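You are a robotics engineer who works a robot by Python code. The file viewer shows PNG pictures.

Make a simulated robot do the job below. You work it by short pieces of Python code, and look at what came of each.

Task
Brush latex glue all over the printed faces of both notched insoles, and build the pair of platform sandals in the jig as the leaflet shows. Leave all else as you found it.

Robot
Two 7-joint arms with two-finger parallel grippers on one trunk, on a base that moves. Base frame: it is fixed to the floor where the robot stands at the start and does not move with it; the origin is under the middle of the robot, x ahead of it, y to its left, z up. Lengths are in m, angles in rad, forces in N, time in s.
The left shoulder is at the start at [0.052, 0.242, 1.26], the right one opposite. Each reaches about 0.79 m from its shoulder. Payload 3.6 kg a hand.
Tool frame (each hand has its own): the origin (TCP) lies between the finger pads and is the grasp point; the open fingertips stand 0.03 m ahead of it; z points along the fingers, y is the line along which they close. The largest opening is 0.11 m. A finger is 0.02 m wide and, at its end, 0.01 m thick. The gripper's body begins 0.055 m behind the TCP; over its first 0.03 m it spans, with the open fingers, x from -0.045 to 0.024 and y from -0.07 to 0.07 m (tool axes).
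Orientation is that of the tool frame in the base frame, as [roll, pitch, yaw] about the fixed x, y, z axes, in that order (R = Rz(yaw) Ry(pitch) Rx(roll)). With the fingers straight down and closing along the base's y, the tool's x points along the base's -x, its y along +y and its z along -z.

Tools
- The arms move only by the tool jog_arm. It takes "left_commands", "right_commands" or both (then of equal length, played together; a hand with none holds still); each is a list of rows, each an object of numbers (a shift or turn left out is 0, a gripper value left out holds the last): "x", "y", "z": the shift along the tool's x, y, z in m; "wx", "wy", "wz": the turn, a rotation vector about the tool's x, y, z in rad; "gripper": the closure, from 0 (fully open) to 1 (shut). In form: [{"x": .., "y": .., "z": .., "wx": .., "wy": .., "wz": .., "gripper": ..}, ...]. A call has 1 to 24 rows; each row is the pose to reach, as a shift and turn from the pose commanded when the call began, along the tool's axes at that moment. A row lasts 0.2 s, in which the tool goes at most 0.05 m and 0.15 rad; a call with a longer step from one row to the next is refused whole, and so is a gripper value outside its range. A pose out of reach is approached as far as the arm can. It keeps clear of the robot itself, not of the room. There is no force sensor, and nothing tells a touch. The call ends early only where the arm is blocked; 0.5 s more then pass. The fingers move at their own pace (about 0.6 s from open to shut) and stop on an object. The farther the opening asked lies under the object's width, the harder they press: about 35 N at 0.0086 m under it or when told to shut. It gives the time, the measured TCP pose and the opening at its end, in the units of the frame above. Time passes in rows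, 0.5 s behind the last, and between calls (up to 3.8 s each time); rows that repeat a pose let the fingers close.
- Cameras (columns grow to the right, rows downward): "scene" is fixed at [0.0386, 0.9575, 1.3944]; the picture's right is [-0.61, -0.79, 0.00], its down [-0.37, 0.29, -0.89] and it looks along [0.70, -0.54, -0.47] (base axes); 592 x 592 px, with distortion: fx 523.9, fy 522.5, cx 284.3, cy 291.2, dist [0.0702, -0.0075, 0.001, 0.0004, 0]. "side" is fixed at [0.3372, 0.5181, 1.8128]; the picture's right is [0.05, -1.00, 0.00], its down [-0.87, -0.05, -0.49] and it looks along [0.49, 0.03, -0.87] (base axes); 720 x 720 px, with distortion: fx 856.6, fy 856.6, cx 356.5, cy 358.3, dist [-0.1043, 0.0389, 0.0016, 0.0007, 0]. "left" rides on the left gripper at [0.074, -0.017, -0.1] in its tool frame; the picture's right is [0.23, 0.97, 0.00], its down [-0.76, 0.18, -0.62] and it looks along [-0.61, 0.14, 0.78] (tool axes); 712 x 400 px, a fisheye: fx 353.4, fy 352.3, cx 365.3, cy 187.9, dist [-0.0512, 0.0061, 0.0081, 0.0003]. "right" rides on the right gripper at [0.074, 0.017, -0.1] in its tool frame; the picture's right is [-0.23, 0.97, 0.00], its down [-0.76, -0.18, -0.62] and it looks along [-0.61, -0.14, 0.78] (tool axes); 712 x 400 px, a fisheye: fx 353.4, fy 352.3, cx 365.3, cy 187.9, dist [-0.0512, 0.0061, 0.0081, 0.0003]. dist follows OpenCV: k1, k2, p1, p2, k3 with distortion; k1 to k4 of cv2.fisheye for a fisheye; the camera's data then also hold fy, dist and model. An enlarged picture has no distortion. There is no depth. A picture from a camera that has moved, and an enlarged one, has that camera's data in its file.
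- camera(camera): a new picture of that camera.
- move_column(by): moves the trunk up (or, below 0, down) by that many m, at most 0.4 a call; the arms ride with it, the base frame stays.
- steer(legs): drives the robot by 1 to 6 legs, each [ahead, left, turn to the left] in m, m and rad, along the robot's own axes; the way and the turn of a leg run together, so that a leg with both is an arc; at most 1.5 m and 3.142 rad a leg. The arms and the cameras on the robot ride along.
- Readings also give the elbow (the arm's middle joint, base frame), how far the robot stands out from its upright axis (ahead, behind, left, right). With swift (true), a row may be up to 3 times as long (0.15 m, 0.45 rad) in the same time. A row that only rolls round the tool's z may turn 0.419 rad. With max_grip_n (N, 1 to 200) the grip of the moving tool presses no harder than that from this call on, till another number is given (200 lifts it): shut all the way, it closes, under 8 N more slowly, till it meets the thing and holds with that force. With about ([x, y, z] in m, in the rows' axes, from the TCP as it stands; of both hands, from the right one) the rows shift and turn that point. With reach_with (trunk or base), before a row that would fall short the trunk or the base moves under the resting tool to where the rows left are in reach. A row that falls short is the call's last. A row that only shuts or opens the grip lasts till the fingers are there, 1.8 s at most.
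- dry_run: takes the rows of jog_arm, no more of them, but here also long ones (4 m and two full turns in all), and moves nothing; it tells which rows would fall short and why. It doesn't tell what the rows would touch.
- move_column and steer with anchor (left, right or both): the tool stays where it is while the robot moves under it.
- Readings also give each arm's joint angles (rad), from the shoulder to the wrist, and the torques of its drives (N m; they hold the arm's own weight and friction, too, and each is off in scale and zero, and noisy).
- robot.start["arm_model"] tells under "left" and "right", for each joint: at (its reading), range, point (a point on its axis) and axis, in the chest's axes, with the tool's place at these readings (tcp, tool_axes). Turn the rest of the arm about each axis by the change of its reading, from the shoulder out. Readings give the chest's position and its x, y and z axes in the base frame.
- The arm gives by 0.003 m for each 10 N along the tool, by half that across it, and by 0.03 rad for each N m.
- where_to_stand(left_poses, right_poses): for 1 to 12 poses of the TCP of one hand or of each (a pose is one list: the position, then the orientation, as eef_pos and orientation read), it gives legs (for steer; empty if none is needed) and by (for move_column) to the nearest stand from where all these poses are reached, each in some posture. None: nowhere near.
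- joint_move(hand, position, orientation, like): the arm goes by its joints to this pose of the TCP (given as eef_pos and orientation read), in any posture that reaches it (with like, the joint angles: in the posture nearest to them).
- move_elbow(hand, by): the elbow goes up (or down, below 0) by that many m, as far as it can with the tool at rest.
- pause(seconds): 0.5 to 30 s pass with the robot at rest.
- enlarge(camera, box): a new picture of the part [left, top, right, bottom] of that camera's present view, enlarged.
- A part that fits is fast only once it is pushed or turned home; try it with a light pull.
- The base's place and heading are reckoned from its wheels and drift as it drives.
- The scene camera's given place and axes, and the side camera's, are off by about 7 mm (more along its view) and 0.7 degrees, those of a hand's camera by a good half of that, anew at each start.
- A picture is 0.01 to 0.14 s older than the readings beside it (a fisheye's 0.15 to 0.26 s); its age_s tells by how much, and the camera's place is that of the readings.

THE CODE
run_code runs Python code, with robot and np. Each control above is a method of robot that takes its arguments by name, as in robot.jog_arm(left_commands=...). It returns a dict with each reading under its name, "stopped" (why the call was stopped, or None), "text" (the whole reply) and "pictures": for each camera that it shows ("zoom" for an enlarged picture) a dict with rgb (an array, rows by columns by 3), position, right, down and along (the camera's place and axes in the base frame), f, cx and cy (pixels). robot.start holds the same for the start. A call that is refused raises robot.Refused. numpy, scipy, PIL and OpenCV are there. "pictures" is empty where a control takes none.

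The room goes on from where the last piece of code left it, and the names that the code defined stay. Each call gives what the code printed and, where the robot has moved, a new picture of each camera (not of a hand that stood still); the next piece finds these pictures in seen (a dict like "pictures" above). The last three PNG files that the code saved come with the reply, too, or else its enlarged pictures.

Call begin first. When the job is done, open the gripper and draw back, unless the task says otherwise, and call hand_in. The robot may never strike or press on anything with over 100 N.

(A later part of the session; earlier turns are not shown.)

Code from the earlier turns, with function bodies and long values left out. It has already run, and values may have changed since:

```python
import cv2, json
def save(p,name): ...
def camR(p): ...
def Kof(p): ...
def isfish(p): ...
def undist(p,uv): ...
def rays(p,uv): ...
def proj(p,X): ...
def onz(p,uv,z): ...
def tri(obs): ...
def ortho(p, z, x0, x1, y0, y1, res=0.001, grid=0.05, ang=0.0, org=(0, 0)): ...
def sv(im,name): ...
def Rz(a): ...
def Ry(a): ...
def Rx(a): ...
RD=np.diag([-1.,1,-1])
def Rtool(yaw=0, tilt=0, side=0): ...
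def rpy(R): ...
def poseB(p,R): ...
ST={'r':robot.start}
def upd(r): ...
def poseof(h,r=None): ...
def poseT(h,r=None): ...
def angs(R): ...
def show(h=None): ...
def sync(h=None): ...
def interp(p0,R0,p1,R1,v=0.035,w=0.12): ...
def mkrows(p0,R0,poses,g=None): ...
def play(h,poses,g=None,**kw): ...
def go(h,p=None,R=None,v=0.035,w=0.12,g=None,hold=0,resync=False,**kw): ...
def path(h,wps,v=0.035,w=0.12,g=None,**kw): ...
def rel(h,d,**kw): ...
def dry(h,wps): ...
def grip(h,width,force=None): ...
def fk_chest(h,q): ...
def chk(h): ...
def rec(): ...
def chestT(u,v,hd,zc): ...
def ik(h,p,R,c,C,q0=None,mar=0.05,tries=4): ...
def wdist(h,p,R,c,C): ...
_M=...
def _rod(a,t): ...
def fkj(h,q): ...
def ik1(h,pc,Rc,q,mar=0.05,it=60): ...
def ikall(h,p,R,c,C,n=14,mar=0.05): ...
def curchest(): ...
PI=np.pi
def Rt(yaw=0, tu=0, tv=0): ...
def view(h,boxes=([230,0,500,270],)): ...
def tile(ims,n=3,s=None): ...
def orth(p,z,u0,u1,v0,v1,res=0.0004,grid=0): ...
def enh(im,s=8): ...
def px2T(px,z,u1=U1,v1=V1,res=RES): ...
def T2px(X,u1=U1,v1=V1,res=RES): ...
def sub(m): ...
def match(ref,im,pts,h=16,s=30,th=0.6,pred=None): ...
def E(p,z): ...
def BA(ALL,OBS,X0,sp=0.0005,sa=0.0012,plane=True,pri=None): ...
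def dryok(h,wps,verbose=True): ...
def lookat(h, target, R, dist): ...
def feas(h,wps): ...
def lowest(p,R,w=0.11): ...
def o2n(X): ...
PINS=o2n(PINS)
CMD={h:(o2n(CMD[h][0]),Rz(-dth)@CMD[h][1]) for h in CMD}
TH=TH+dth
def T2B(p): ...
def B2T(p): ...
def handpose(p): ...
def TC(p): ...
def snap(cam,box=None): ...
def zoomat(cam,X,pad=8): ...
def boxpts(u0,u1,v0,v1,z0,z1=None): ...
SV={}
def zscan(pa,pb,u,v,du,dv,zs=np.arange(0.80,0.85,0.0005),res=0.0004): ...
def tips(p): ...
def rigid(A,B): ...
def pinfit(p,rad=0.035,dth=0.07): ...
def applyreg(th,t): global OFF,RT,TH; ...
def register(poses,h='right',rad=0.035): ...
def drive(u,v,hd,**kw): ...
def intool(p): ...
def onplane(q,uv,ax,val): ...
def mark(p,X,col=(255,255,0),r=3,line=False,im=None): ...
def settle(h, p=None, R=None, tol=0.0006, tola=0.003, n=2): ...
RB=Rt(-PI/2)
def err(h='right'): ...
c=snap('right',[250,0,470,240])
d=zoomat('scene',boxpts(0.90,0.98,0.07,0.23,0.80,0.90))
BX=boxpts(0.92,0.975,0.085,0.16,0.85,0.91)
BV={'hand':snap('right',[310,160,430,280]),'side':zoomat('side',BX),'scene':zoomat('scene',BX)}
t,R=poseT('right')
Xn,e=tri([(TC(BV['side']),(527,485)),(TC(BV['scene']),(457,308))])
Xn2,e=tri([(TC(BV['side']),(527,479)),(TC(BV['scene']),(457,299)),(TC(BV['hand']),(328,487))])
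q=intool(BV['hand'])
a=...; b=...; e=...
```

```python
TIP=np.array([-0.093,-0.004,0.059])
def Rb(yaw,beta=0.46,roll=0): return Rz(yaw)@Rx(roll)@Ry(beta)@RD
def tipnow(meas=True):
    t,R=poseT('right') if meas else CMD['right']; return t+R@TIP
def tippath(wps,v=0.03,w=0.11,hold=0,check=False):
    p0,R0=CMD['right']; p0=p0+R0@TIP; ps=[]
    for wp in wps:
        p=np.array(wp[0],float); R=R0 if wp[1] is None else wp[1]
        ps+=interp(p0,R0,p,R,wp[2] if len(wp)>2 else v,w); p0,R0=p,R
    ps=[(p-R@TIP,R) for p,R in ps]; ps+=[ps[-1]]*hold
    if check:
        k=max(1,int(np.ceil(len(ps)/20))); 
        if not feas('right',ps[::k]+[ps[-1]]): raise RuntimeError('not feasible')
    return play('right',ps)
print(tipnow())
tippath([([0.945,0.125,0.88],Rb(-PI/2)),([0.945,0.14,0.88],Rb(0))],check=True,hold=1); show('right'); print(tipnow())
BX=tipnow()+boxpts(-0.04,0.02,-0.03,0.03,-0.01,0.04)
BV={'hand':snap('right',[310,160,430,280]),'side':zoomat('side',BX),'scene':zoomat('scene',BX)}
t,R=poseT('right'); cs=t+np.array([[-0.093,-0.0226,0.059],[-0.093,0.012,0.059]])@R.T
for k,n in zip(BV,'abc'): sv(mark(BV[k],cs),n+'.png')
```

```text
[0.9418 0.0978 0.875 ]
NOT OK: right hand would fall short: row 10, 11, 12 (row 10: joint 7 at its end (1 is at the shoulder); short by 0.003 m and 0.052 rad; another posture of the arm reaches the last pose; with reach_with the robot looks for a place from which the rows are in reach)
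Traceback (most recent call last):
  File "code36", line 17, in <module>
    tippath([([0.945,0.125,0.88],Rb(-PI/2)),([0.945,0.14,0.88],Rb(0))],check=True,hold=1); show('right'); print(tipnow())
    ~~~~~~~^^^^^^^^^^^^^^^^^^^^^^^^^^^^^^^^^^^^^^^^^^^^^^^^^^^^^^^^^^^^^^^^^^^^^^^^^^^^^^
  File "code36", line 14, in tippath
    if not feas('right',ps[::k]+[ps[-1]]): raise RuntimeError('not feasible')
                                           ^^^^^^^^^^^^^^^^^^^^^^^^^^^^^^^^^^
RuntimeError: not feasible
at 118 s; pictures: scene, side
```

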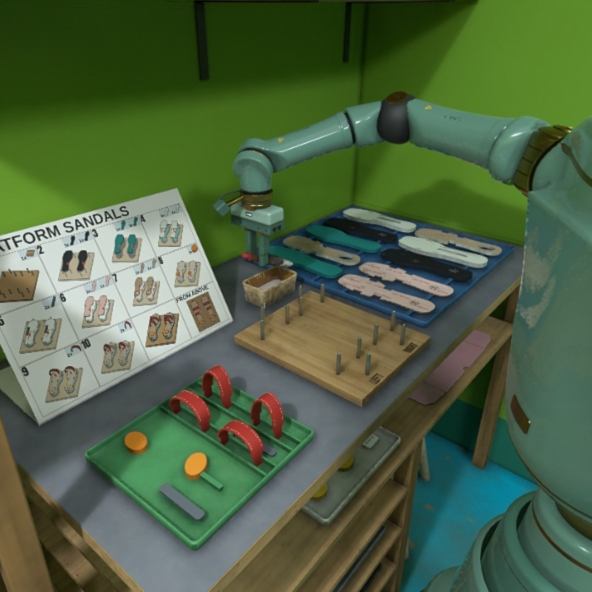

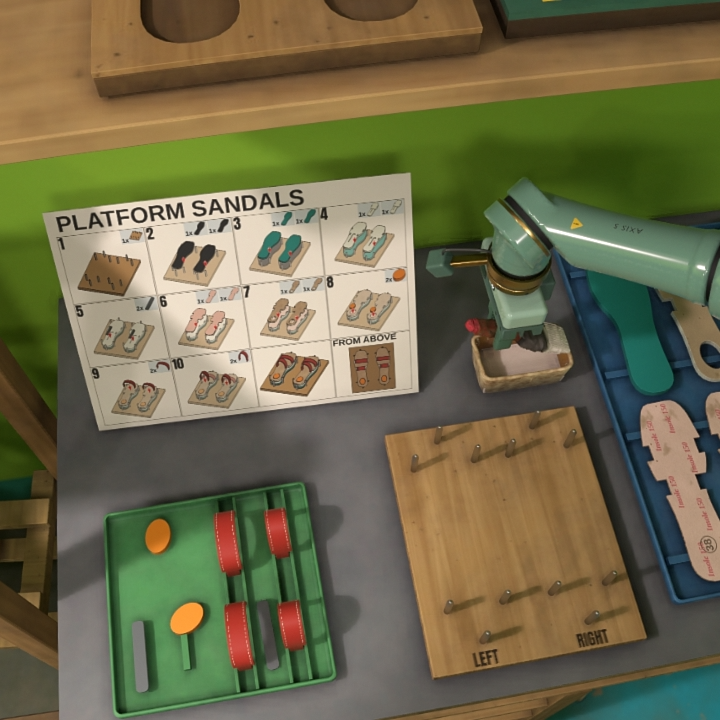

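```python
def basepose():
    x,y,h=ST['r']['robot x, y, heading']; b=B2T([x,y,0]); return b[0],b[1],h-TH
def track(h,poses,c,C,q=None):
    q=np.array(ST['r'][h+'_joint angles']) if q is None else q; p0,R0=poses[0]; out=[]
    rg=_M[h]['rg']
    pp,RR=fkj(h,q)[:2]; pp=C@pp+c; RR=C@RR
    for p,R in poses:
        me=0
        for a,b in interp(pp,RR,np.array(p),R,0.03,0.15):
            e,q,P=ik1(h,C.T@(a-c),C.T@b,q,0.02,20); me=max(me,e)
        pp,RR=np.array(p),R; out.append((round(me,4),q.round(2).tolist(),(C@P[3]+c).round(2).tolist()))
    return out
for zc in (1.185,1.27):
  c,C=chestT(*basepose(),zc)
  for yaw,beta in [(-PI+.001,0.35),(0,0.35),(-PI/2,0.35)]:
    R=Rb(yaw,beta); print('zc',zc,'yaw',round(yaw,2))
    W=[([0.945,0.115,0.815],Rb(-PI/2,beta)),([0.86,-0.0,0.82],R),([0.63,-0.0,0.82],R),([0.63,-0.13,0.82],R),([0.86,-0.13,0.82],R)]
    for o_ in track('right',[(np.array(p)-RR@TIP,RR) for p,RR in W],c,C): print('   ',o_)
```

```text
zc 1.185 yaw -3.14
    (np.float64(0.0001), [1.73, 1.09, -1.95, 1.18, -1.44, 1.2, -1.32], [0.72, -0.04, 1.17])
    (np.float64(0.0), [1.86, 1.58, -2.02, 1.66, -2.2, 1.2, 0.52], [0.64, -0.17, 1.17])
    (np.float64(0.0111), [1.74, 2.11, -2.04, 2.49, -2.66, 1.38, 0.8], [0.49, -0.24, 1.17])
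    (np.float64(0.0029), [1.64, 2.46, -1.93, 2.29, -2.31, 1.09, 0.33], [0.39, -0.24, 1.19])
    (np.float64(0.0), [1.77, 1.77, -1.92, 1.46, -1.99, 1.11, 0.11], [0.59, -0.2, 1.17])
zc 1.185 yaw 0
    (np.float64(0.0001), [1.73, 1.09, -1.95, 1.18, -1.44, 1.2, -1.32], [0.72, -0.04, 1.17])
    (np.float64(0.0032), [1.67, 1.58, -1.83, 1.69, -1.95, 1.84, -2.98], [0.64, -0.17, 1.17])
    (np.float64(0.0152), [1.59, 2.04, -1.96, 2.49, -2.1, 1.66, -2.57], [0.51, -0.24, 1.19])
    (np.float64(0.0081), [1.09, 2.33, -1.78, 2.32, -1.83, 1.28, -2.98], [0.45, -0.23, 1.29])
    (np.float64(0.063), [0.56, 1.76, -0.96, 1.71, -1.79, 1.52, -2.98], [0.64, -0.15, 1.27])
zc 1.185 yaw -1.57
    (np.float64(0.0001), [1.73, 1.09, -1.95, 1.18, -1.44, 1.2, -1.32], [0.72, -0.04, 1.17])
    (np.float64(0.0), [1.83, 1.57, -1.99, 1.65, -1.64, 1.22, -1.28], [0.64, -0.16, 1.17])
    (np.float64(0.0104), [1.72, 2.08, -2.03, 2.49, -2.06, 1.16, -0.85], [0.5, -0.24, 1.17])
    (np.float64(0.0032), [1.58, 2.42, -1.92, 2.3, -1.77, 1.19, -1.5], [0.4, -0.24, 1.2])
    (np.float64(0.0), [1.7, 1.75, -1.87, 1.46, -1.56, 1.36, -1.72], [0.6, -0.2, 1.17])
zc 1.27 yaw -3.14
    (np.float64(0.0001), [1.4, 0.89, -1.87, 0.82, -1.27, 1.1, -1.5], [0.71, 0.0, 1.21])
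    (np.float64(0.0), [1.59, 1.38, -2.12, 1.44, -2.06, 0.84, 0.71], [0.66, -0.14, 1.25])
    (np.float64(0.0062), [1.62, 1.84, -2.31, 2.32, -2.84, 1.13, 1.2], [0.55, -0.23, 1.25])
    (np.float64(0.0003), [1.54, 2.19, -2.22, 2.13, -2.53, 0.79, 0.76], [0.45, -0.26, 1.27])
    (np.float64(0.0001), [1.61, 1.54, -2.2, 1.25, -1.68, 0.71, 0.23], [0.63, -0.17, 1.25])
zc 1.27 yaw 0
    (np.float64(0.0001), [1.4, 0.89, -1.87, 0.82, -1.27, 1.1, -1.5], [0.71, 0.0, 1.21])
    (np.float64(0.0), [1.55, 1.38, -2.07, 1.47, -1.71, 1.48, -2.94], [0.66, -0.14, 1.25])
    (np.float64(0.0), [1.45, 1.77, -2.2, 2.34, -2.15, 1.27, -2.29], [0.57, -0.22, 1.26])
    (np.float64(0.0), [1.34, 2.11, -2.14, 2.16, -2.02, 1.24, -2.84], [0.47, -0.25, 1.3])
    (np.float64(0.0445), [-0.32, 1.71, -0.41, 1.52, -1.57, 1.22, -2.98], [0.62, -0.18, 1.28])
zc 1.27 yaw -1.57
    (np.float64(0.0001), [1.4, 0.89, -1.87, 0.82, -1.27, 1.1, -1.5], [0.71, 0.0, 1.21])
    (np.float64(0.0001), [1.45, 1.37, -1.94, 1.43, -1.41, 0.93, -1.34], [0.66, -0.13, 1.24])
    (np.float64(0.0), [1.36, 1.76, -2.11, 2.32, -2.25, 0.72, -0.43], [0.57, -0.22, 1.26])
    (np.float64(0.0), [1.23, 2.06, -2.08, 2.14, -1.62, 0.6, -1.27], [0.49, -0.25, 1.31])
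    (np.float64(0.0), [1.39, 1.53, -1.96, 1.25, -1.19, 1.04, -1.81], [0.63, -0.17, 1.25])
at 118 s; pictures: none, as the robot has not moved
```

```python
b0=basepose(); print(b0)
for du,dv,zc in [(-0.06,0.0,1.2),(-0.05,0.04,1.22),(-0.07,0,1.17)]:
    c,C=chestT(b0[0]+du,b0[1]+dv,b0[2],zc)
    R=Rb(-PI+.001,0.35); print(du,dv,zc)
    W=[([0.945,0.115,0.815],Rb(-PI/2,0.35)),([0.86,-0.0,0.82],R),([0.63,-0.0,0.82],R),([0.63,-0.13,0.82],R),([0.86,-0.13,0.82],R),([0.945,0.097,0.81],Rb(-PI/2,0))]
    for o_ in track('right',[(np.array(p)-RR@TIP,RR) for p,RR in W],c,C): print('   ',o_)
```

```text
(np.float64(0.22398821841406052), np.float64(0.21352711824396017), np.float64(0.6568664597519351))
-0.06 0.0 1.2
    (np.float64(0.0001), [1.56, 0.77, -1.88, 0.47, -1.29, 1.41, -1.76], [0.68, 0.05, 1.15])
    (np.float64(0.0), [1.81, 1.37, -2.09, 1.3, -1.95, 1.04, 0.4], [0.62, -0.12, 1.19])
    (np.float64(0.0), [1.82, 1.96, -2.09, 2.31, -2.61, 1.35, 0.79], [0.47, -0.23, 1.17])
    (np.float64(0.0), [1.74, 2.26, -1.97, 2.1, -2.31, 1.14, 0.32], [0.38, -0.25, 1.18])
    (np.float64(0.0002), [1.86, 1.51, -2.17, 1.07, -1.68, 0.98, -0.04], [0.59, -0.15, 1.19])
    (np.float64(0.0117), [1.58, 0.6, -2.21, 0.42, -1.33, 1.41, -1.59], [0.66, 0.14, 1.12])
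-0.05 0.04 1.22
    (np.float64(0.0001), [1.5, 0.86, -1.88, 0.54, -1.25, 1.36, -1.79], [0.68, 0.06, 1.17])
    (np.float64(0.0), [1.73, 1.42, -2.08, 1.26, -1.88, 0.96, 0.33], [0.62, -0.1, 1.21])
    (np.float64(0.0), [1.7, 2.04, -2.08, 2.26, -2.57, 1.18, 0.78], [0.46, -0.2, 1.2])
    (np.float64(0.0), [1.62, 2.26, -2.0, 2.0, -2.19, 0.93, 0.29], [0.39, -0.21, 1.22])
    (np.float64(0.0001), [1.73, 1.5, -2.17, 0.96, -1.47, 0.89, -0.19], [0.6, -0.12, 1.2])
    (np.float64(0.0026), [1.45, 0.56, -2.14, 0.2, -1.34, 1.47, -1.76], [0.67, 0.15, 1.14])
-0.07 0 1.17
    (np.float64(0.0001), [1.66, 0.82, -1.9, 0.54, -1.33, 1.45, -1.74], [0.67, 0.05, 1.14])
    (np.float64(0.0), [1.92, 1.4, -2.08, 1.32, -1.99, 1.15, 0.33], [0.61, -0.12, 1.17])
    (np.float64(0.0), [1.92, 2.02, -2.01, 2.33, -2.56, 1.48, 0.64], [0.46, -0.23, 1.13])
    (np.float64(0.0), [1.86, 2.31, -1.89, 2.11, -2.31, 1.32, 0.17], [0.37, -0.24, 1.13])
    (np.float64(0.0002), [2.0, 1.54, -2.15, 1.08, -1.78, 1.11, -0.09], [0.58, -0.15, 1.16])
    (np.float64(0.0047), [1.57, 0.49, -2.16, 0.11, -1.4, 1.61, -1.8], [0.67, 0.12, 1.12])
at 118 s; pictures: none, as the robot has not moved
```

```python
BETA=0.38
tippath([([0.945,0.125,0.885],Rb(-PI/2,BETA))],check=True,hold=1)
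drive(b0[0]-0.035,b0[1]+0.04,None,anchor='right'); print(tipnow())
upd(robot.move_column(by=0.02,anchor='right')); sync(); show()
tippath([([0.945,0.13,0.885],Rb(-PI+.001,BETA))],check=True,hold=1); show('right'); print(tipnow())
BX=tipnow()+boxpts(-0.02,0.04,-0.03,0.03,-0.01,0.04)
BV={'hand':snap('right',[310,160,430,280]),'side':zoomat('side',BX),'scene':zoomat('scene',BX)}
t,R=poseT('right'); cs=t+np.array([[-0.093,-0.0226,0.059],[-0.093,0.012,0.059]])@R.T
for k,n in zip(BV,'abc'): sv(mark(BV[k],cs),n+'.png')
```

```text
[0.9436 0.1287 0.8834]
left p [0.1493 0.8173 1.07  ] yaw/tilt/side [0.9662 0.294  0.0025] w 0.1099 elbow [-0.084  0.629  1.41 ] q [ 0.49  2.4  -0.71  2.34  2.08 -0.81  0.82] tau [ 3.52  8.8   3.55 -2.54  0.11  0.11  0.06]
right p [0.949  0.1934 0.9727] yaw/tilt/side [-1.5735 -0.379  -0.008 ] w 0.0215 elbow [0.692 0.002 1.201] q [ 1.8   1.06 -1.94  0.97 -1.42  1.4  -1.54] tau [13.67 -0.03  5.35 -0.7   0.2   0.26  0.02]
t 122.7 base [0.1905 0.2533] 0.6548664597519351 out [0.618, 0.285, 0.544, 0.616] chest [0.2305 0.2826 1.2007] pitch 0.1361199638140398 trunk [-0.313, 0.45]
right p [1.0092 0.124  0.974 ] yaw/tilt/side [ 3.1387 -0.38   -0.0006] w 0.0215 elbow [ 0.686 -0.003  1.219] q [ 1.92  1.08 -2.12  1.06 -1.86  1.17  0.36] tau [13.35 -1.82  5.38 -1.36 -0.33 -0.19 -0.03]
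[0.9447 0.1283 0.8847]
at 126 s; pictures: scene, right, left, side, a.png, b.png, c.png
```

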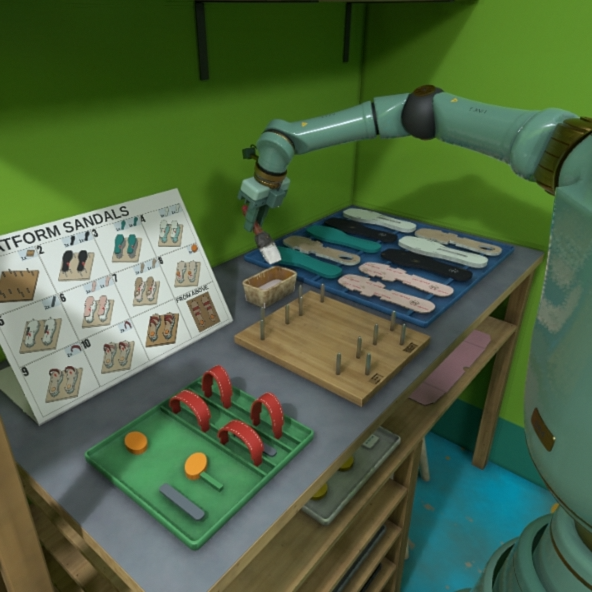

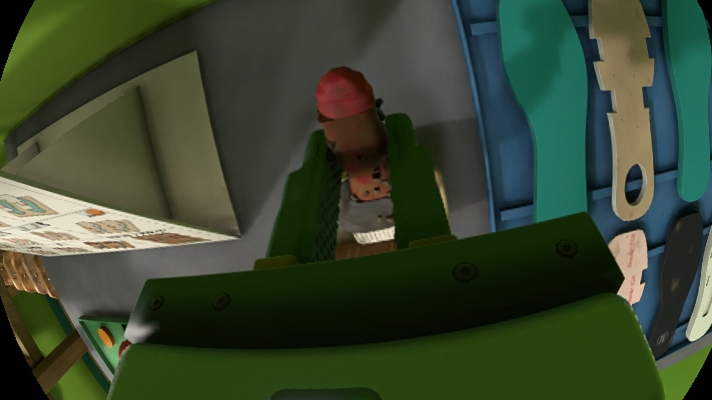

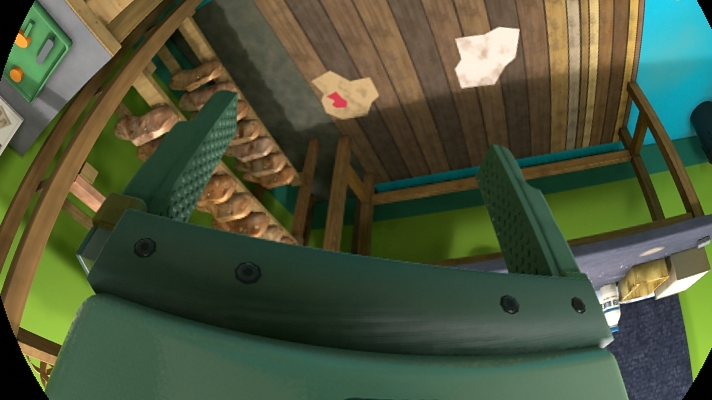

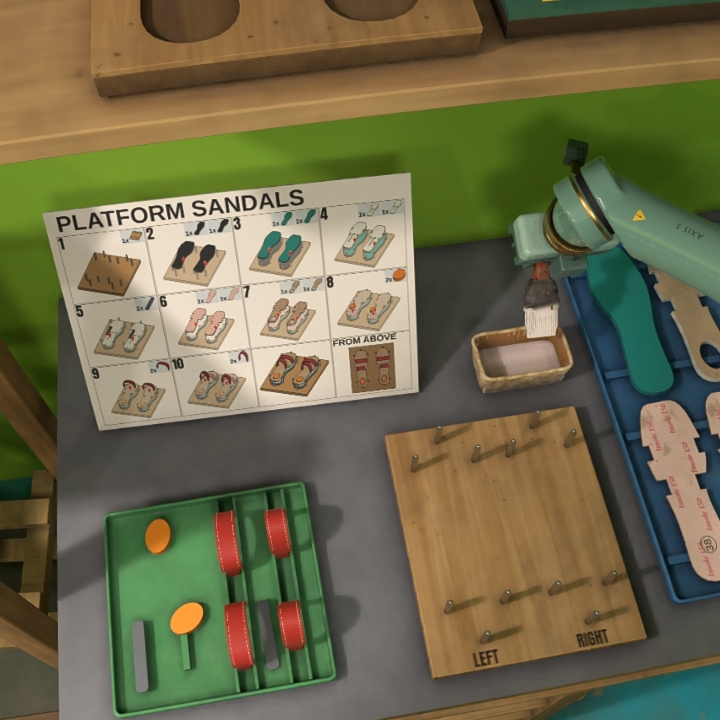

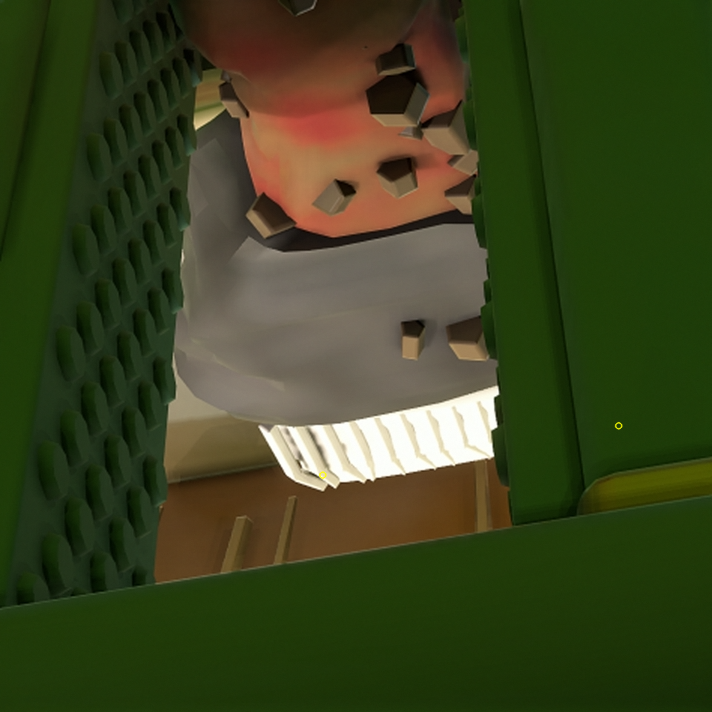

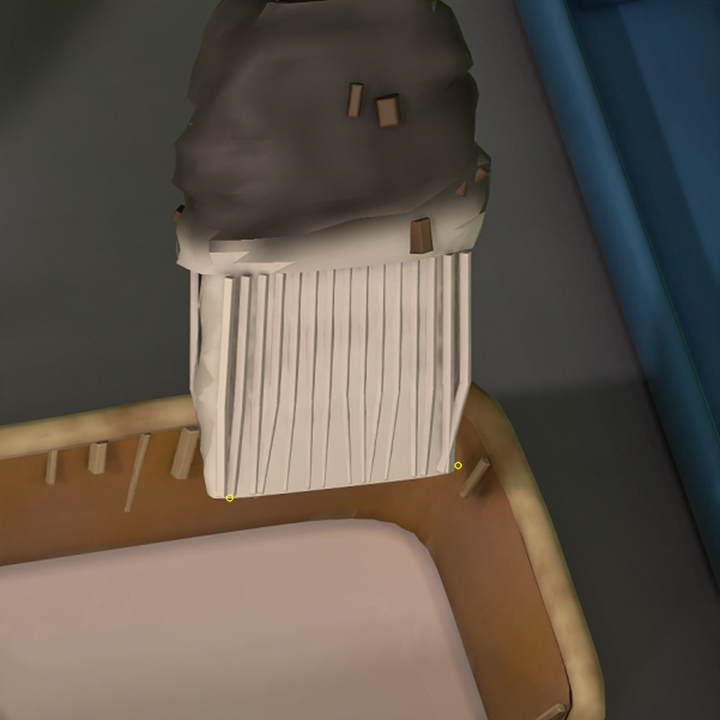

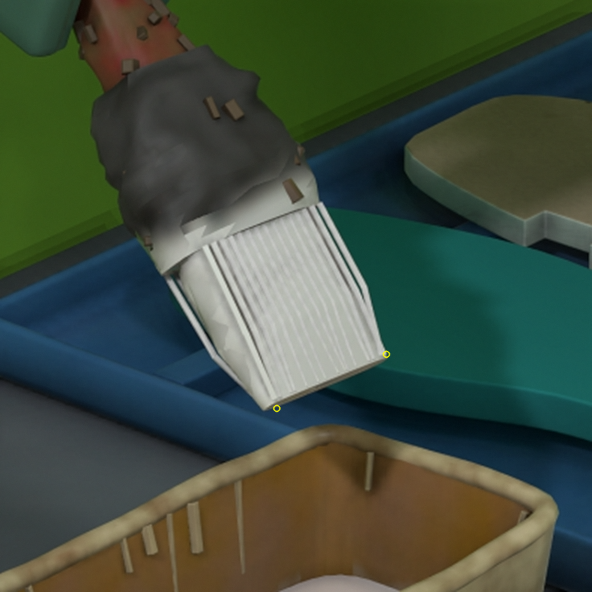

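```python
cs=[]
for a,b in [((215,497),(270,407)),((453,472),(386,357))]:
    X_,e=tri([(TC(BV['side']),a),(TC(BV['scene']),b)]); print(X_,e,R.T@(X_-t)); cs.append(X_)
CORN=(np.array(cs)-t)@R; TIP=CORN.mean(0); print(TIP,np.linalg.norm(cs[0]-cs[1]))
d=cs[0]-cs[1]; print('roll',d[2]/d[1],'yaw',-d[0]/d[1])
sv(orth(SV['n1'],0.8165,0.61,0.89,-0.19,0.05,0.0003,0.01),'a.png')
```

```text
[0.9445 0.1493 0.8859] [7.560407086893461e-05, 7.560407086945511e-05] [-0.0928 -0.025   0.0578]
[0.9438 0.1133 0.8846] [5.962062794230418e-05, 5.962062794245039e-05] [-0.0939  0.011   0.0588]
[-0.0934 -0.007   0.0583] 0.03604266798087122
roll 0.037479890725336154 yaw -0.02017866636153678
at 126 s; pictures: a.png
```

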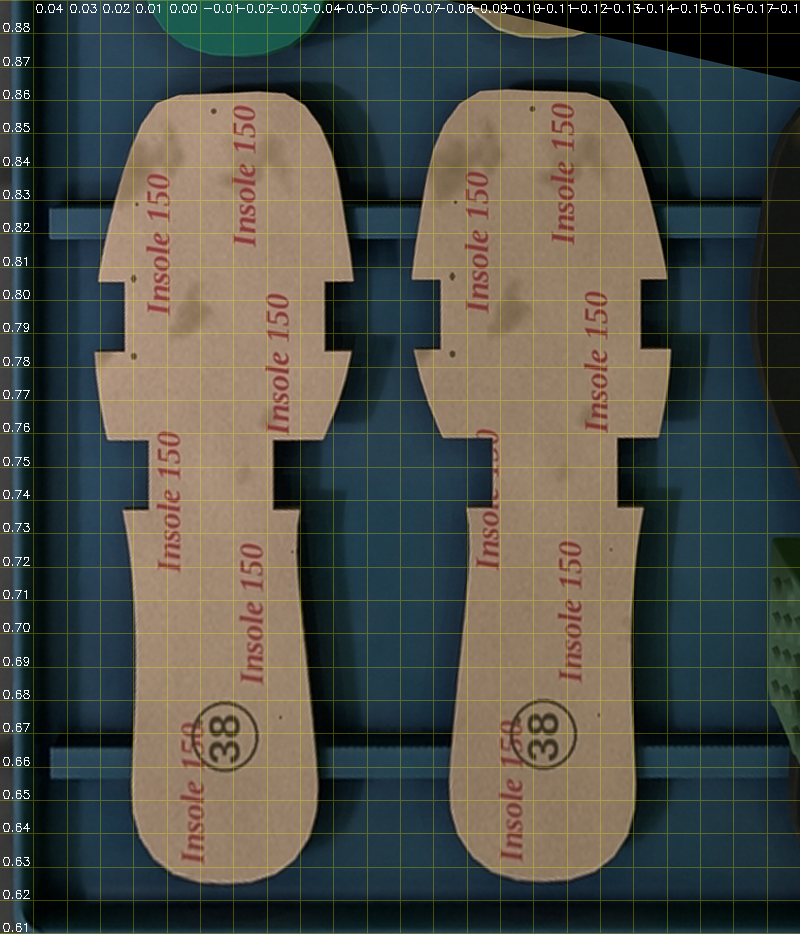

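```python
ZI=0.8165
RP=Rb(-PI+.001,BETA,0.035)
print((RP@CORN.T).T)
tippath([([0.88,0.03,0.875],RP),([0.82,-0.016,0.85],RP),([0.70,-0.016,0.835],RP),([0.70,-0.016,ZI+0.005],RP,0.005)],check=True,hold=1); show('right'); print(tipnow(),err())
def tipview(save_=True):
    BX=tipnow()+boxpts(-0.03,0.03,-0.035,0.035,-0.005,0.03)
    v={'hand':snap('right',[310,170,430,290]),'scene':zoomat('scene',BX),'side':zoomat('side',BX)}
    t,R=poseT('right'); cs=t+CORN@R.T; cs=np.r_[cs,cs*[1,1,0]+[0,0,ZI]]
    if save_: sv(tile([mark(v[k],cs) for k in v],3,0.7),'a.png')
    return v
v=tipview()
```

```text
[[-0.0648  0.0218 -0.0889]
 [-0.0654 -0.0142 -0.089 ]]
right p [ 0.7634 -0.0187  0.9087] yaw/tilt/side [ 3.1397 -0.3782  0.0321] w 0.0215 elbow [ 0.477 -0.193  1.151] q [ 1.98  2.05 -2.14  2.13 -2.56  1.35  0.51] tau [ 0.83 -2.49  5.97  1.46 -0.38 -0.19 -0.01]
[ 0.6982 -0.0145  0.8199] [-1.7  1.1 -1.7  2.9  1.8 -3. ]
at 130 s; pictures: scene, right, side, a.png
```

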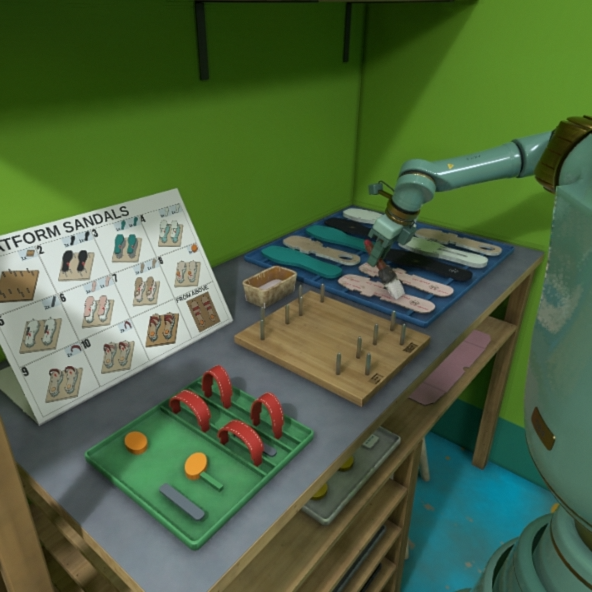

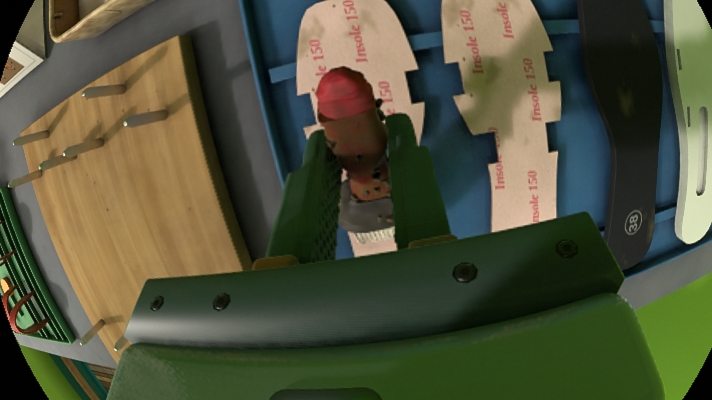

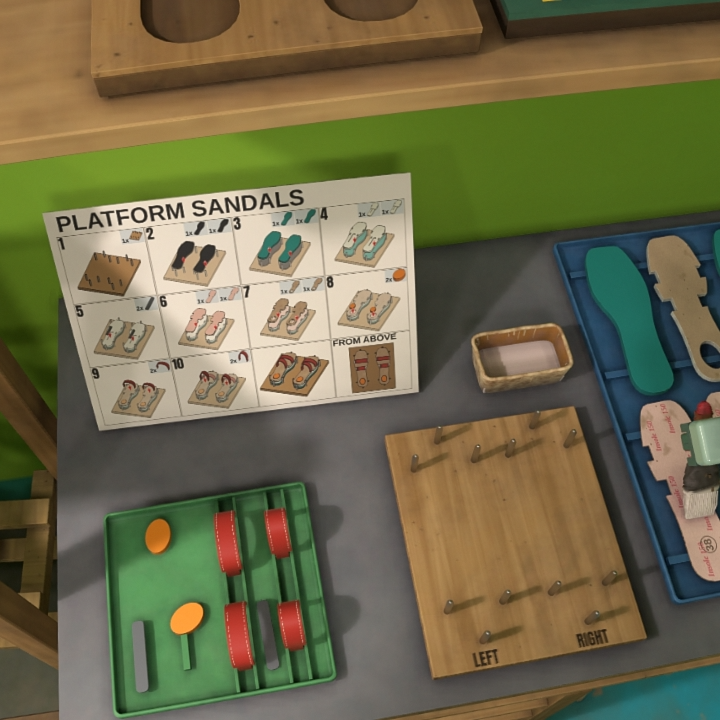

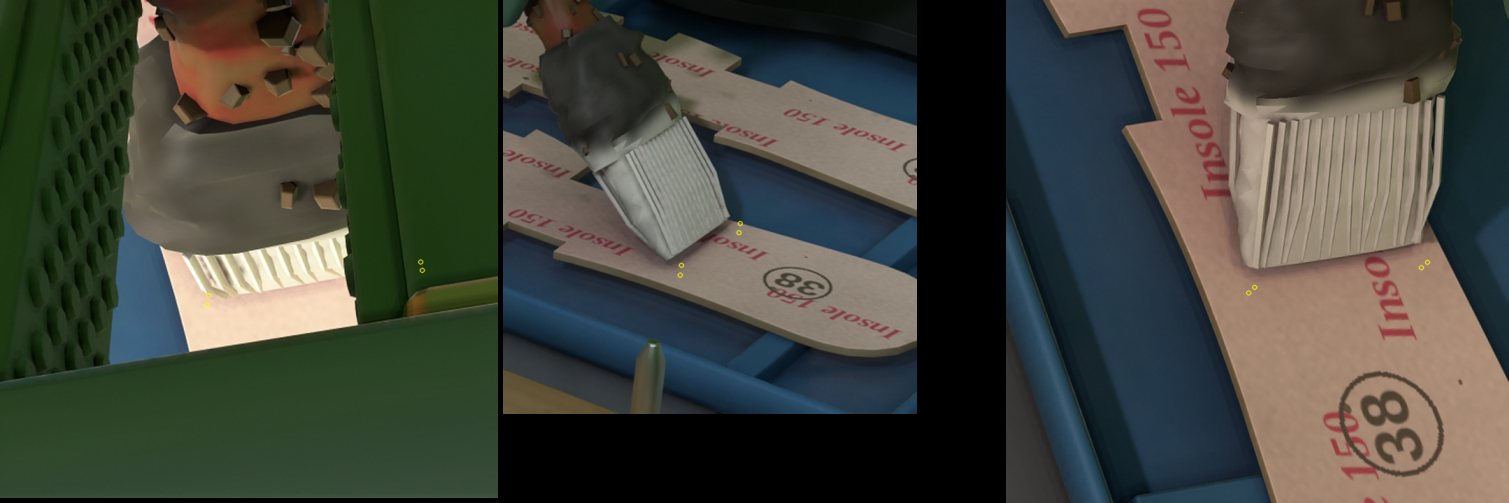

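```python
p=snap('right',[0,40,260,300]); A,B=pinfit(p,0.02,0.03)
sv(tile([mark(p,PINS),v['scene']['rgb'],v['side']['rgb']],3),'a.png')
def reg2(p,ref,z,u0,u1,v0,v1,res=0.0003,init=None):
    # rigid 2D motion of the pattern in picture p against picture ref, on the plane z
    a=enh(orth(ref,z,u0,u1,v0,v1,res),8); b=enh(orth(p,z,u0-.015,u1+.015,v0-.015,v1+.015,res),8)
    c,x,y=sub(cv2.matchTemplate(b,a,cv2.TM_CCOEFF_NORMED)); return np.array([0.015-y*res,0.015-x*res]),c
h2=snap('right',[280,0,580,260])
print(reg2(h2,SV['n1'],ZI,0.79,0.85,-0.14,-0.085),reg2(h2,SV['n1'],ZI,0.70,0.76,-0.135,-0.085))
print(reg2(v['side'],SV['n1'],ZI,0.66,0.685,-0.03,0.0),reg2(v['scene'],SV['n1'],ZI,0.65,0.685,-0.03,0.0))
```

```text
pins 5 dth 0.0019 shift at jig [0.0013 0.0054] rms 0.00035
(array([-0.0028,  0.0005], dtype=float32), 0.7682334780693054) (array([-0.0021,  0.0008], dtype=float32), 0.8441981673240662)
(array([-0.0007,  0.0026], dtype=float32), 0.9684906005859375) (array([-0.0007,  0.0022], dtype=float32), 0.9827637672424316)
at 130 s; pictures: none, as the robot has not moved
```

```python
t,R=poseT('right')
def t2(px,k): return ((px[0]-k*504)/0.7,px[1]/0.7)
for a,b in [((1251,268),(669,260)),((1421,243),(730,219))]:
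    X_,e=tri([(TC(v['side']),t2(a,2)),(TC(v['scene']),t2(b,1))]); print(X_,e,R.T@(X_-t))
print(t+CORN@R.T)
print(zscan(v['side'],v['scene'],0.672,-0.016,0.012,0.012,np.arange(0.81,0.825,0.0002),0.0002))
```

```text
[0.7028 0.0035 0.8202] [0.0003233406428719921, 0.0003233406428722494] [-0.0888 -0.0249  0.0592]
[ 0.7017 -0.0321  0.8202] [0.00015368123824376163, 0.00015368123824400826] [-0.0901  0.0106  0.0598]
[[ 0.6985  0.0035  0.82  ]
 [ 0.6978 -0.0325  0.8198]]
(0.8168, 0.97)
at 130 s; pictures: none, as the robot has not moved
```

```python
CORN=CORN+R.T@np.array([0.004,0,0.0003]); TIP=CORN.mean(0); ZI=0.8168
ims=[]
def shot():
    BX=np.array([0.70,-0.016,ZI])+boxpts(-0.03,0.03,-0.035,0.035,-0.005,0.03)
    return [snap('right',[310,170,430,290])['rgb'][:592,:592],zoomat('scene',BX)['rgb']]
for dz in (0.002,0.002,0.002):
    rel('right',[0,0,-dz]); print(tipnow(False),tipnow(),np.round(ST['r']['right_joint torques'],2)); ims+=shot()
sv(tile(ims[0::2]+ims[1::2],3,0.8),'a.png')
```

```text
[ 0.704  -0.016   0.8198] [ 0.7019 -0.0147  0.82  ] [-0.29 -2.77  5.39  1.49 -0.1   0.14 -0.06]
[ 0.704  -0.016   0.8178] [ 0.7019 -0.0149  0.82  ] [-1.51 -2.49  3.37  1.61  0.27  0.28 -0.01]
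[ 0.704  -0.016   0.8158] [ 0.7022 -0.0154  0.8158] [-0.27 -1.74  4.86  1.75 -0.03  0.13 -0.04]
at 131 s; pictures: scene, right, side, a.png
```

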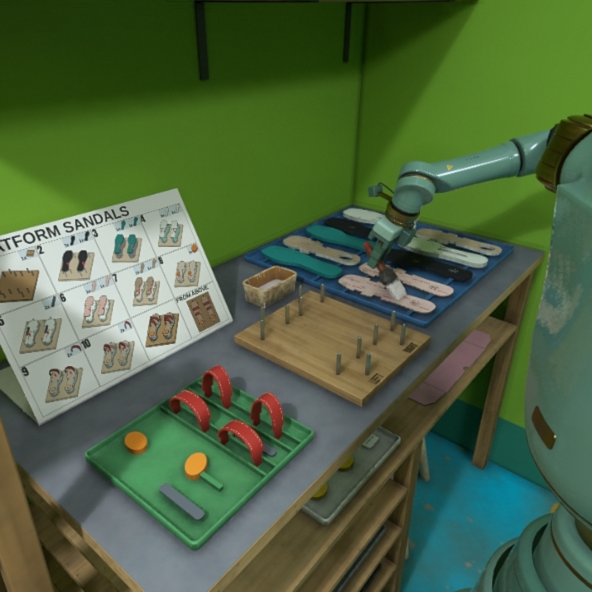

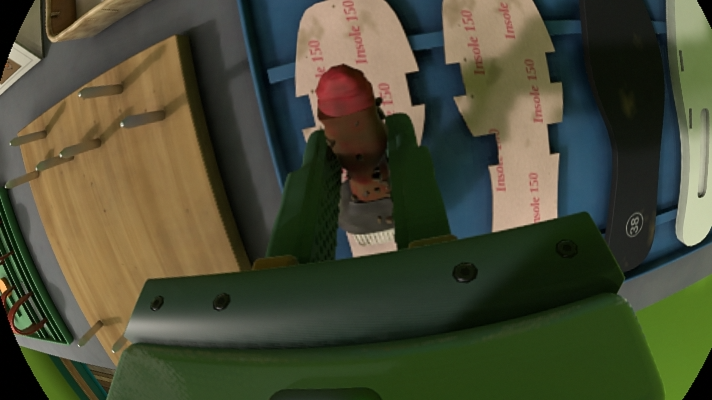

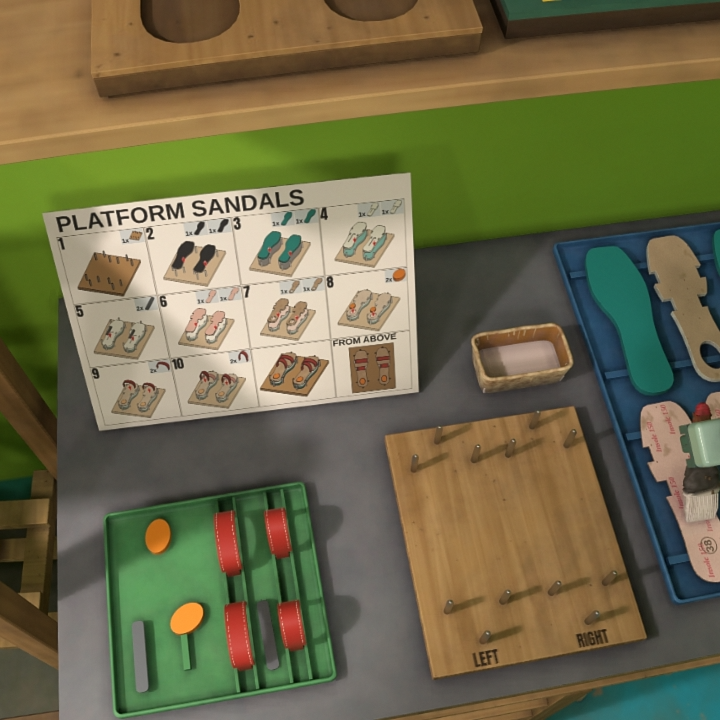

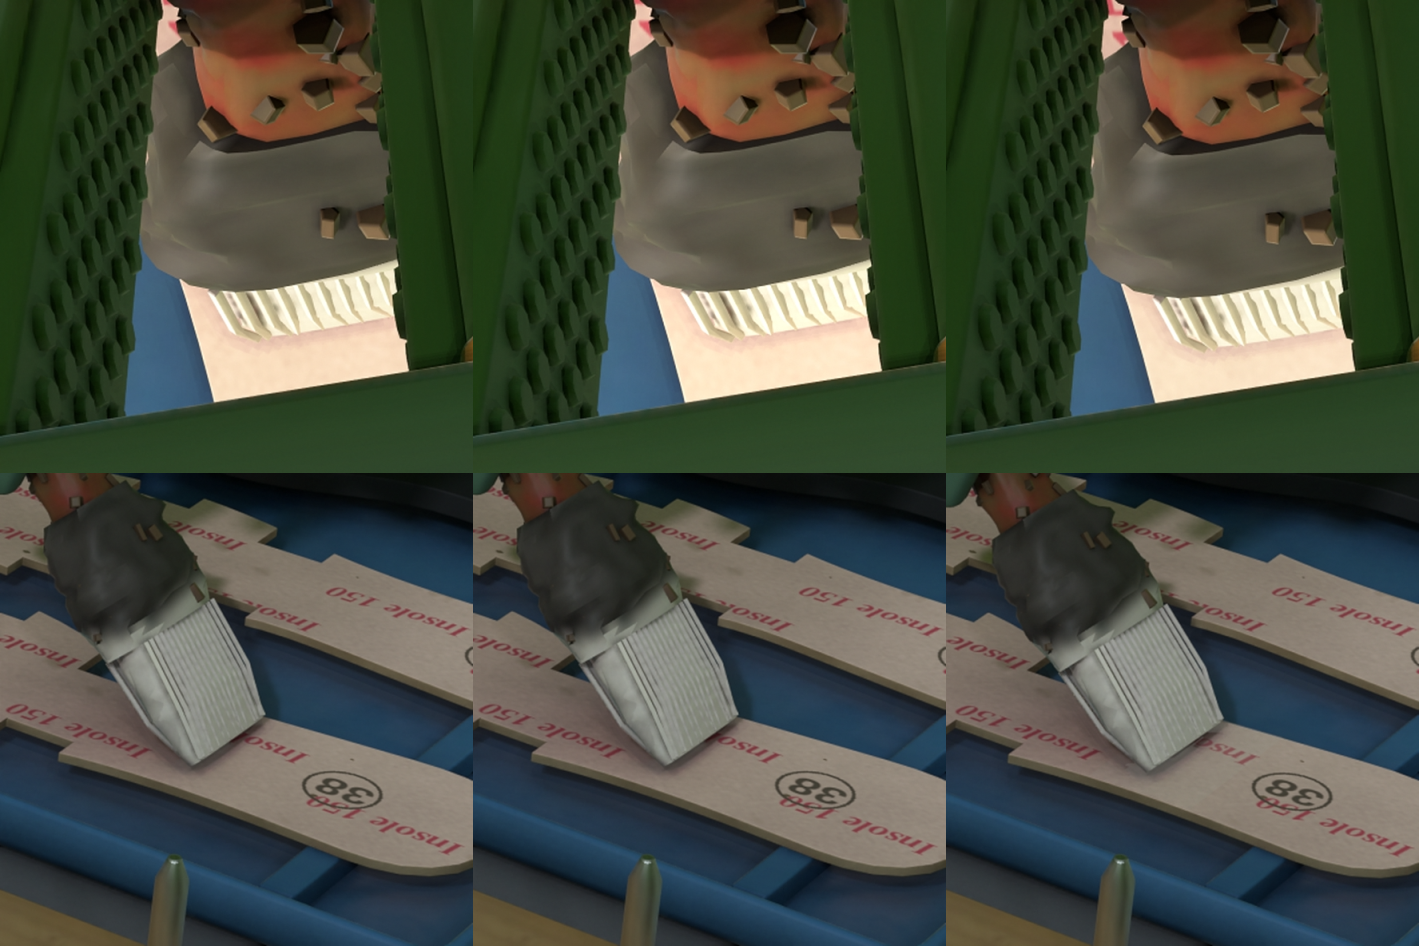

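```python
rel('right',[0.03,0,0],v=0.006); print(tipnow(False),tipnow(),np.round(ST['r']['right_joint torques'],2))
BX=boxpts(0.64,0.76,-0.055,0.02,ZI,ZI+0.02)
a=zoomat('scene',BX); b=zoomat('side',BX); c=snap('right',[310,170,430,290])
print(reg2(b,SV['n1'],ZI,0.66,0.685,-0.03,0.0),reg2(a,SV['n1'],ZI,0.65,0.685,-0.03,0.0))
sv(tile([a['rgb'],b['rgb']],2),'a.png'); save(c,'b.png')
```

```text
[ 0.734  -0.016   0.8158] [ 0.7311 -0.0153  0.8163] [ 1.91 -2.93  5.85  0.7  -0.42 -0.3  -0.09]
(array([-0.0022,  0.003 ], dtype=float32), 0.9787325859069824) (array([-0.0024,  0.0031], dtype=float32), 0.9751750826835632)
at 132 s; pictures: scene, right, side, a.png, b.png
```

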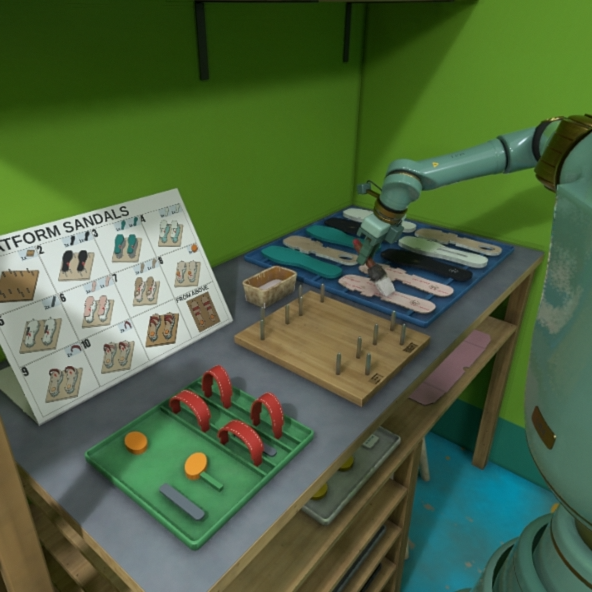

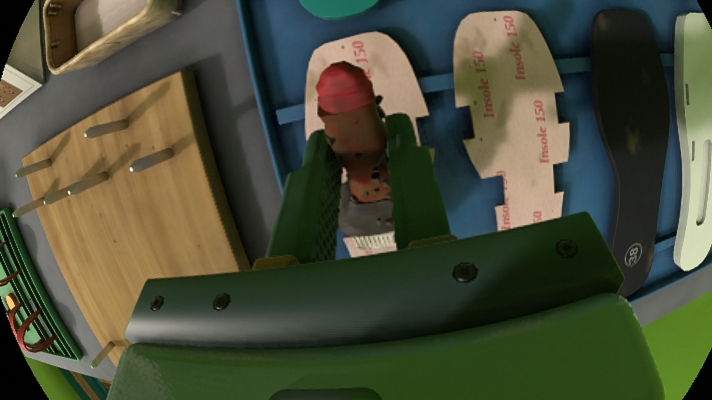

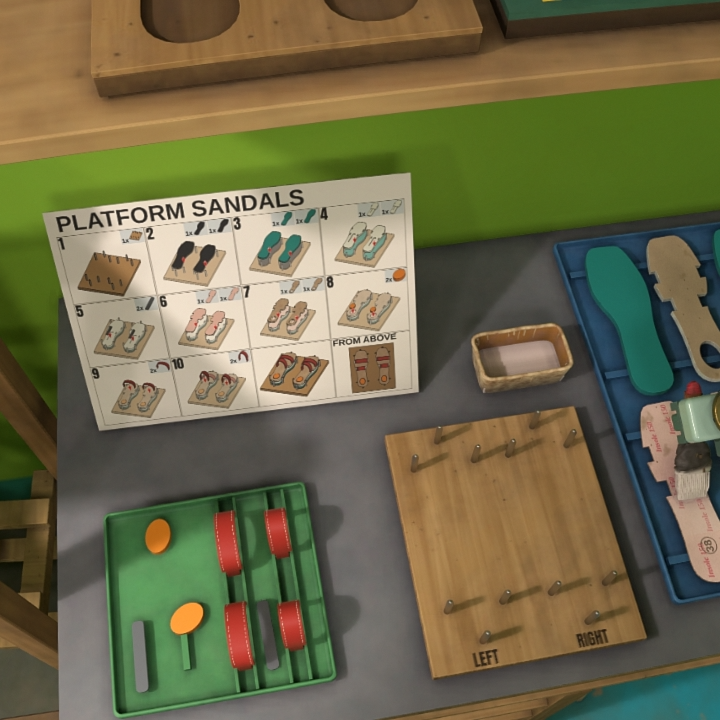

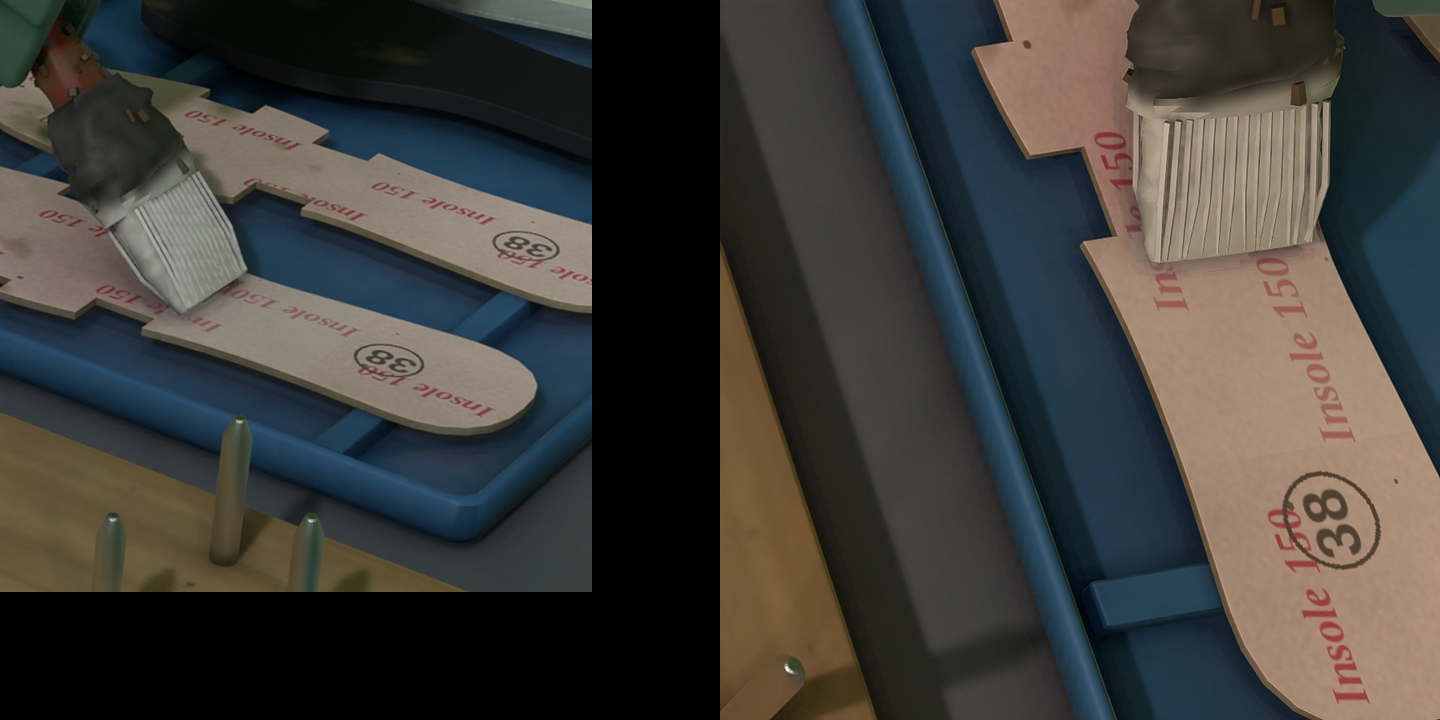

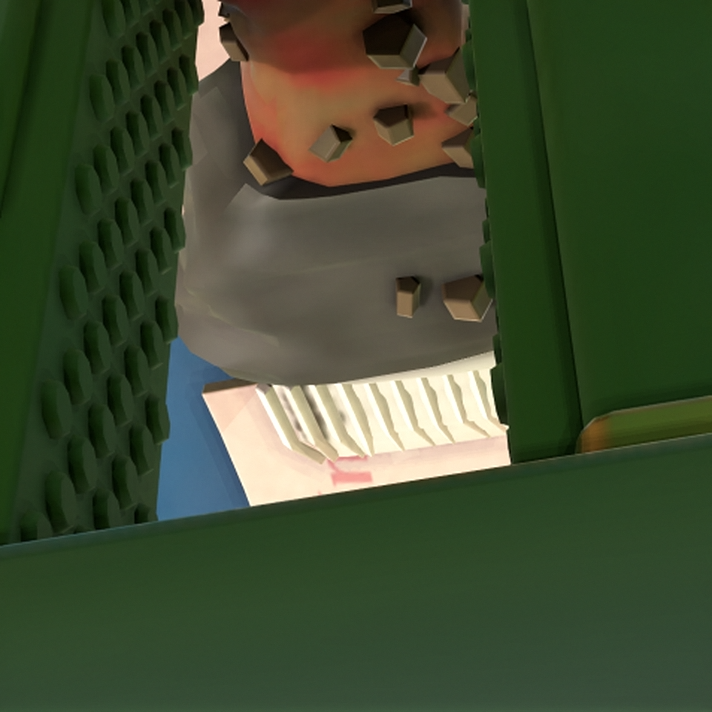

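```python
rel('right',[0.0,0,0.012],v=0.006,hold=1); print(tipnow(False),tipnow(),np.round(ST['r']['right_joint torques'],2))
def chroma(im,lo=0.70,hi=0.90):
    f=cv2.GaussianBlur(im.astype(np.float32),(0,0),1.2); g=(f[:,:,1]+1)/(f[:,:,0]+1)
    return cv2.applyColorMap(np.clip((g-lo)/(hi-lo)*255,0,255).astype(np.uint8),cv2.COLORMAP_VIRIDIS)[:,:,::-1]
BX=boxpts(0.62,0.80,-0.055,0.02,ZI,ZI+0.02)
a=zoomat('scene',BX); b=zoomat('side',BX)
sv(tile([chroma(orth(b,ZI,0.61,0.88,-0.07,0.04,0.0004)),chroma(orth(a,ZI,0.61,0.88,-0.07,0.04,0.0004),0.75,0.98),orth(b,ZI,0.61,0.88,-0.07,0.04,0.0004,0.02)],3),'b.png')
v=tipview(False); t,R=poseT('right'); sv(tile([mark(v['scene'],t+CORN@R.T),mark(v['side'],t+CORN@R.T)],2),'a.png'); save(v['hand'],'c.png')
```

```text
[ 0.734  -0.016   0.8278] [ 0.7308 -0.0156  0.8281] [ 1.17 -2.33  6.54  1.53 -0.28 -0.02 -0.08]
at 133 s; pictures: scene, right, side, b.png, a.png, c.png
```

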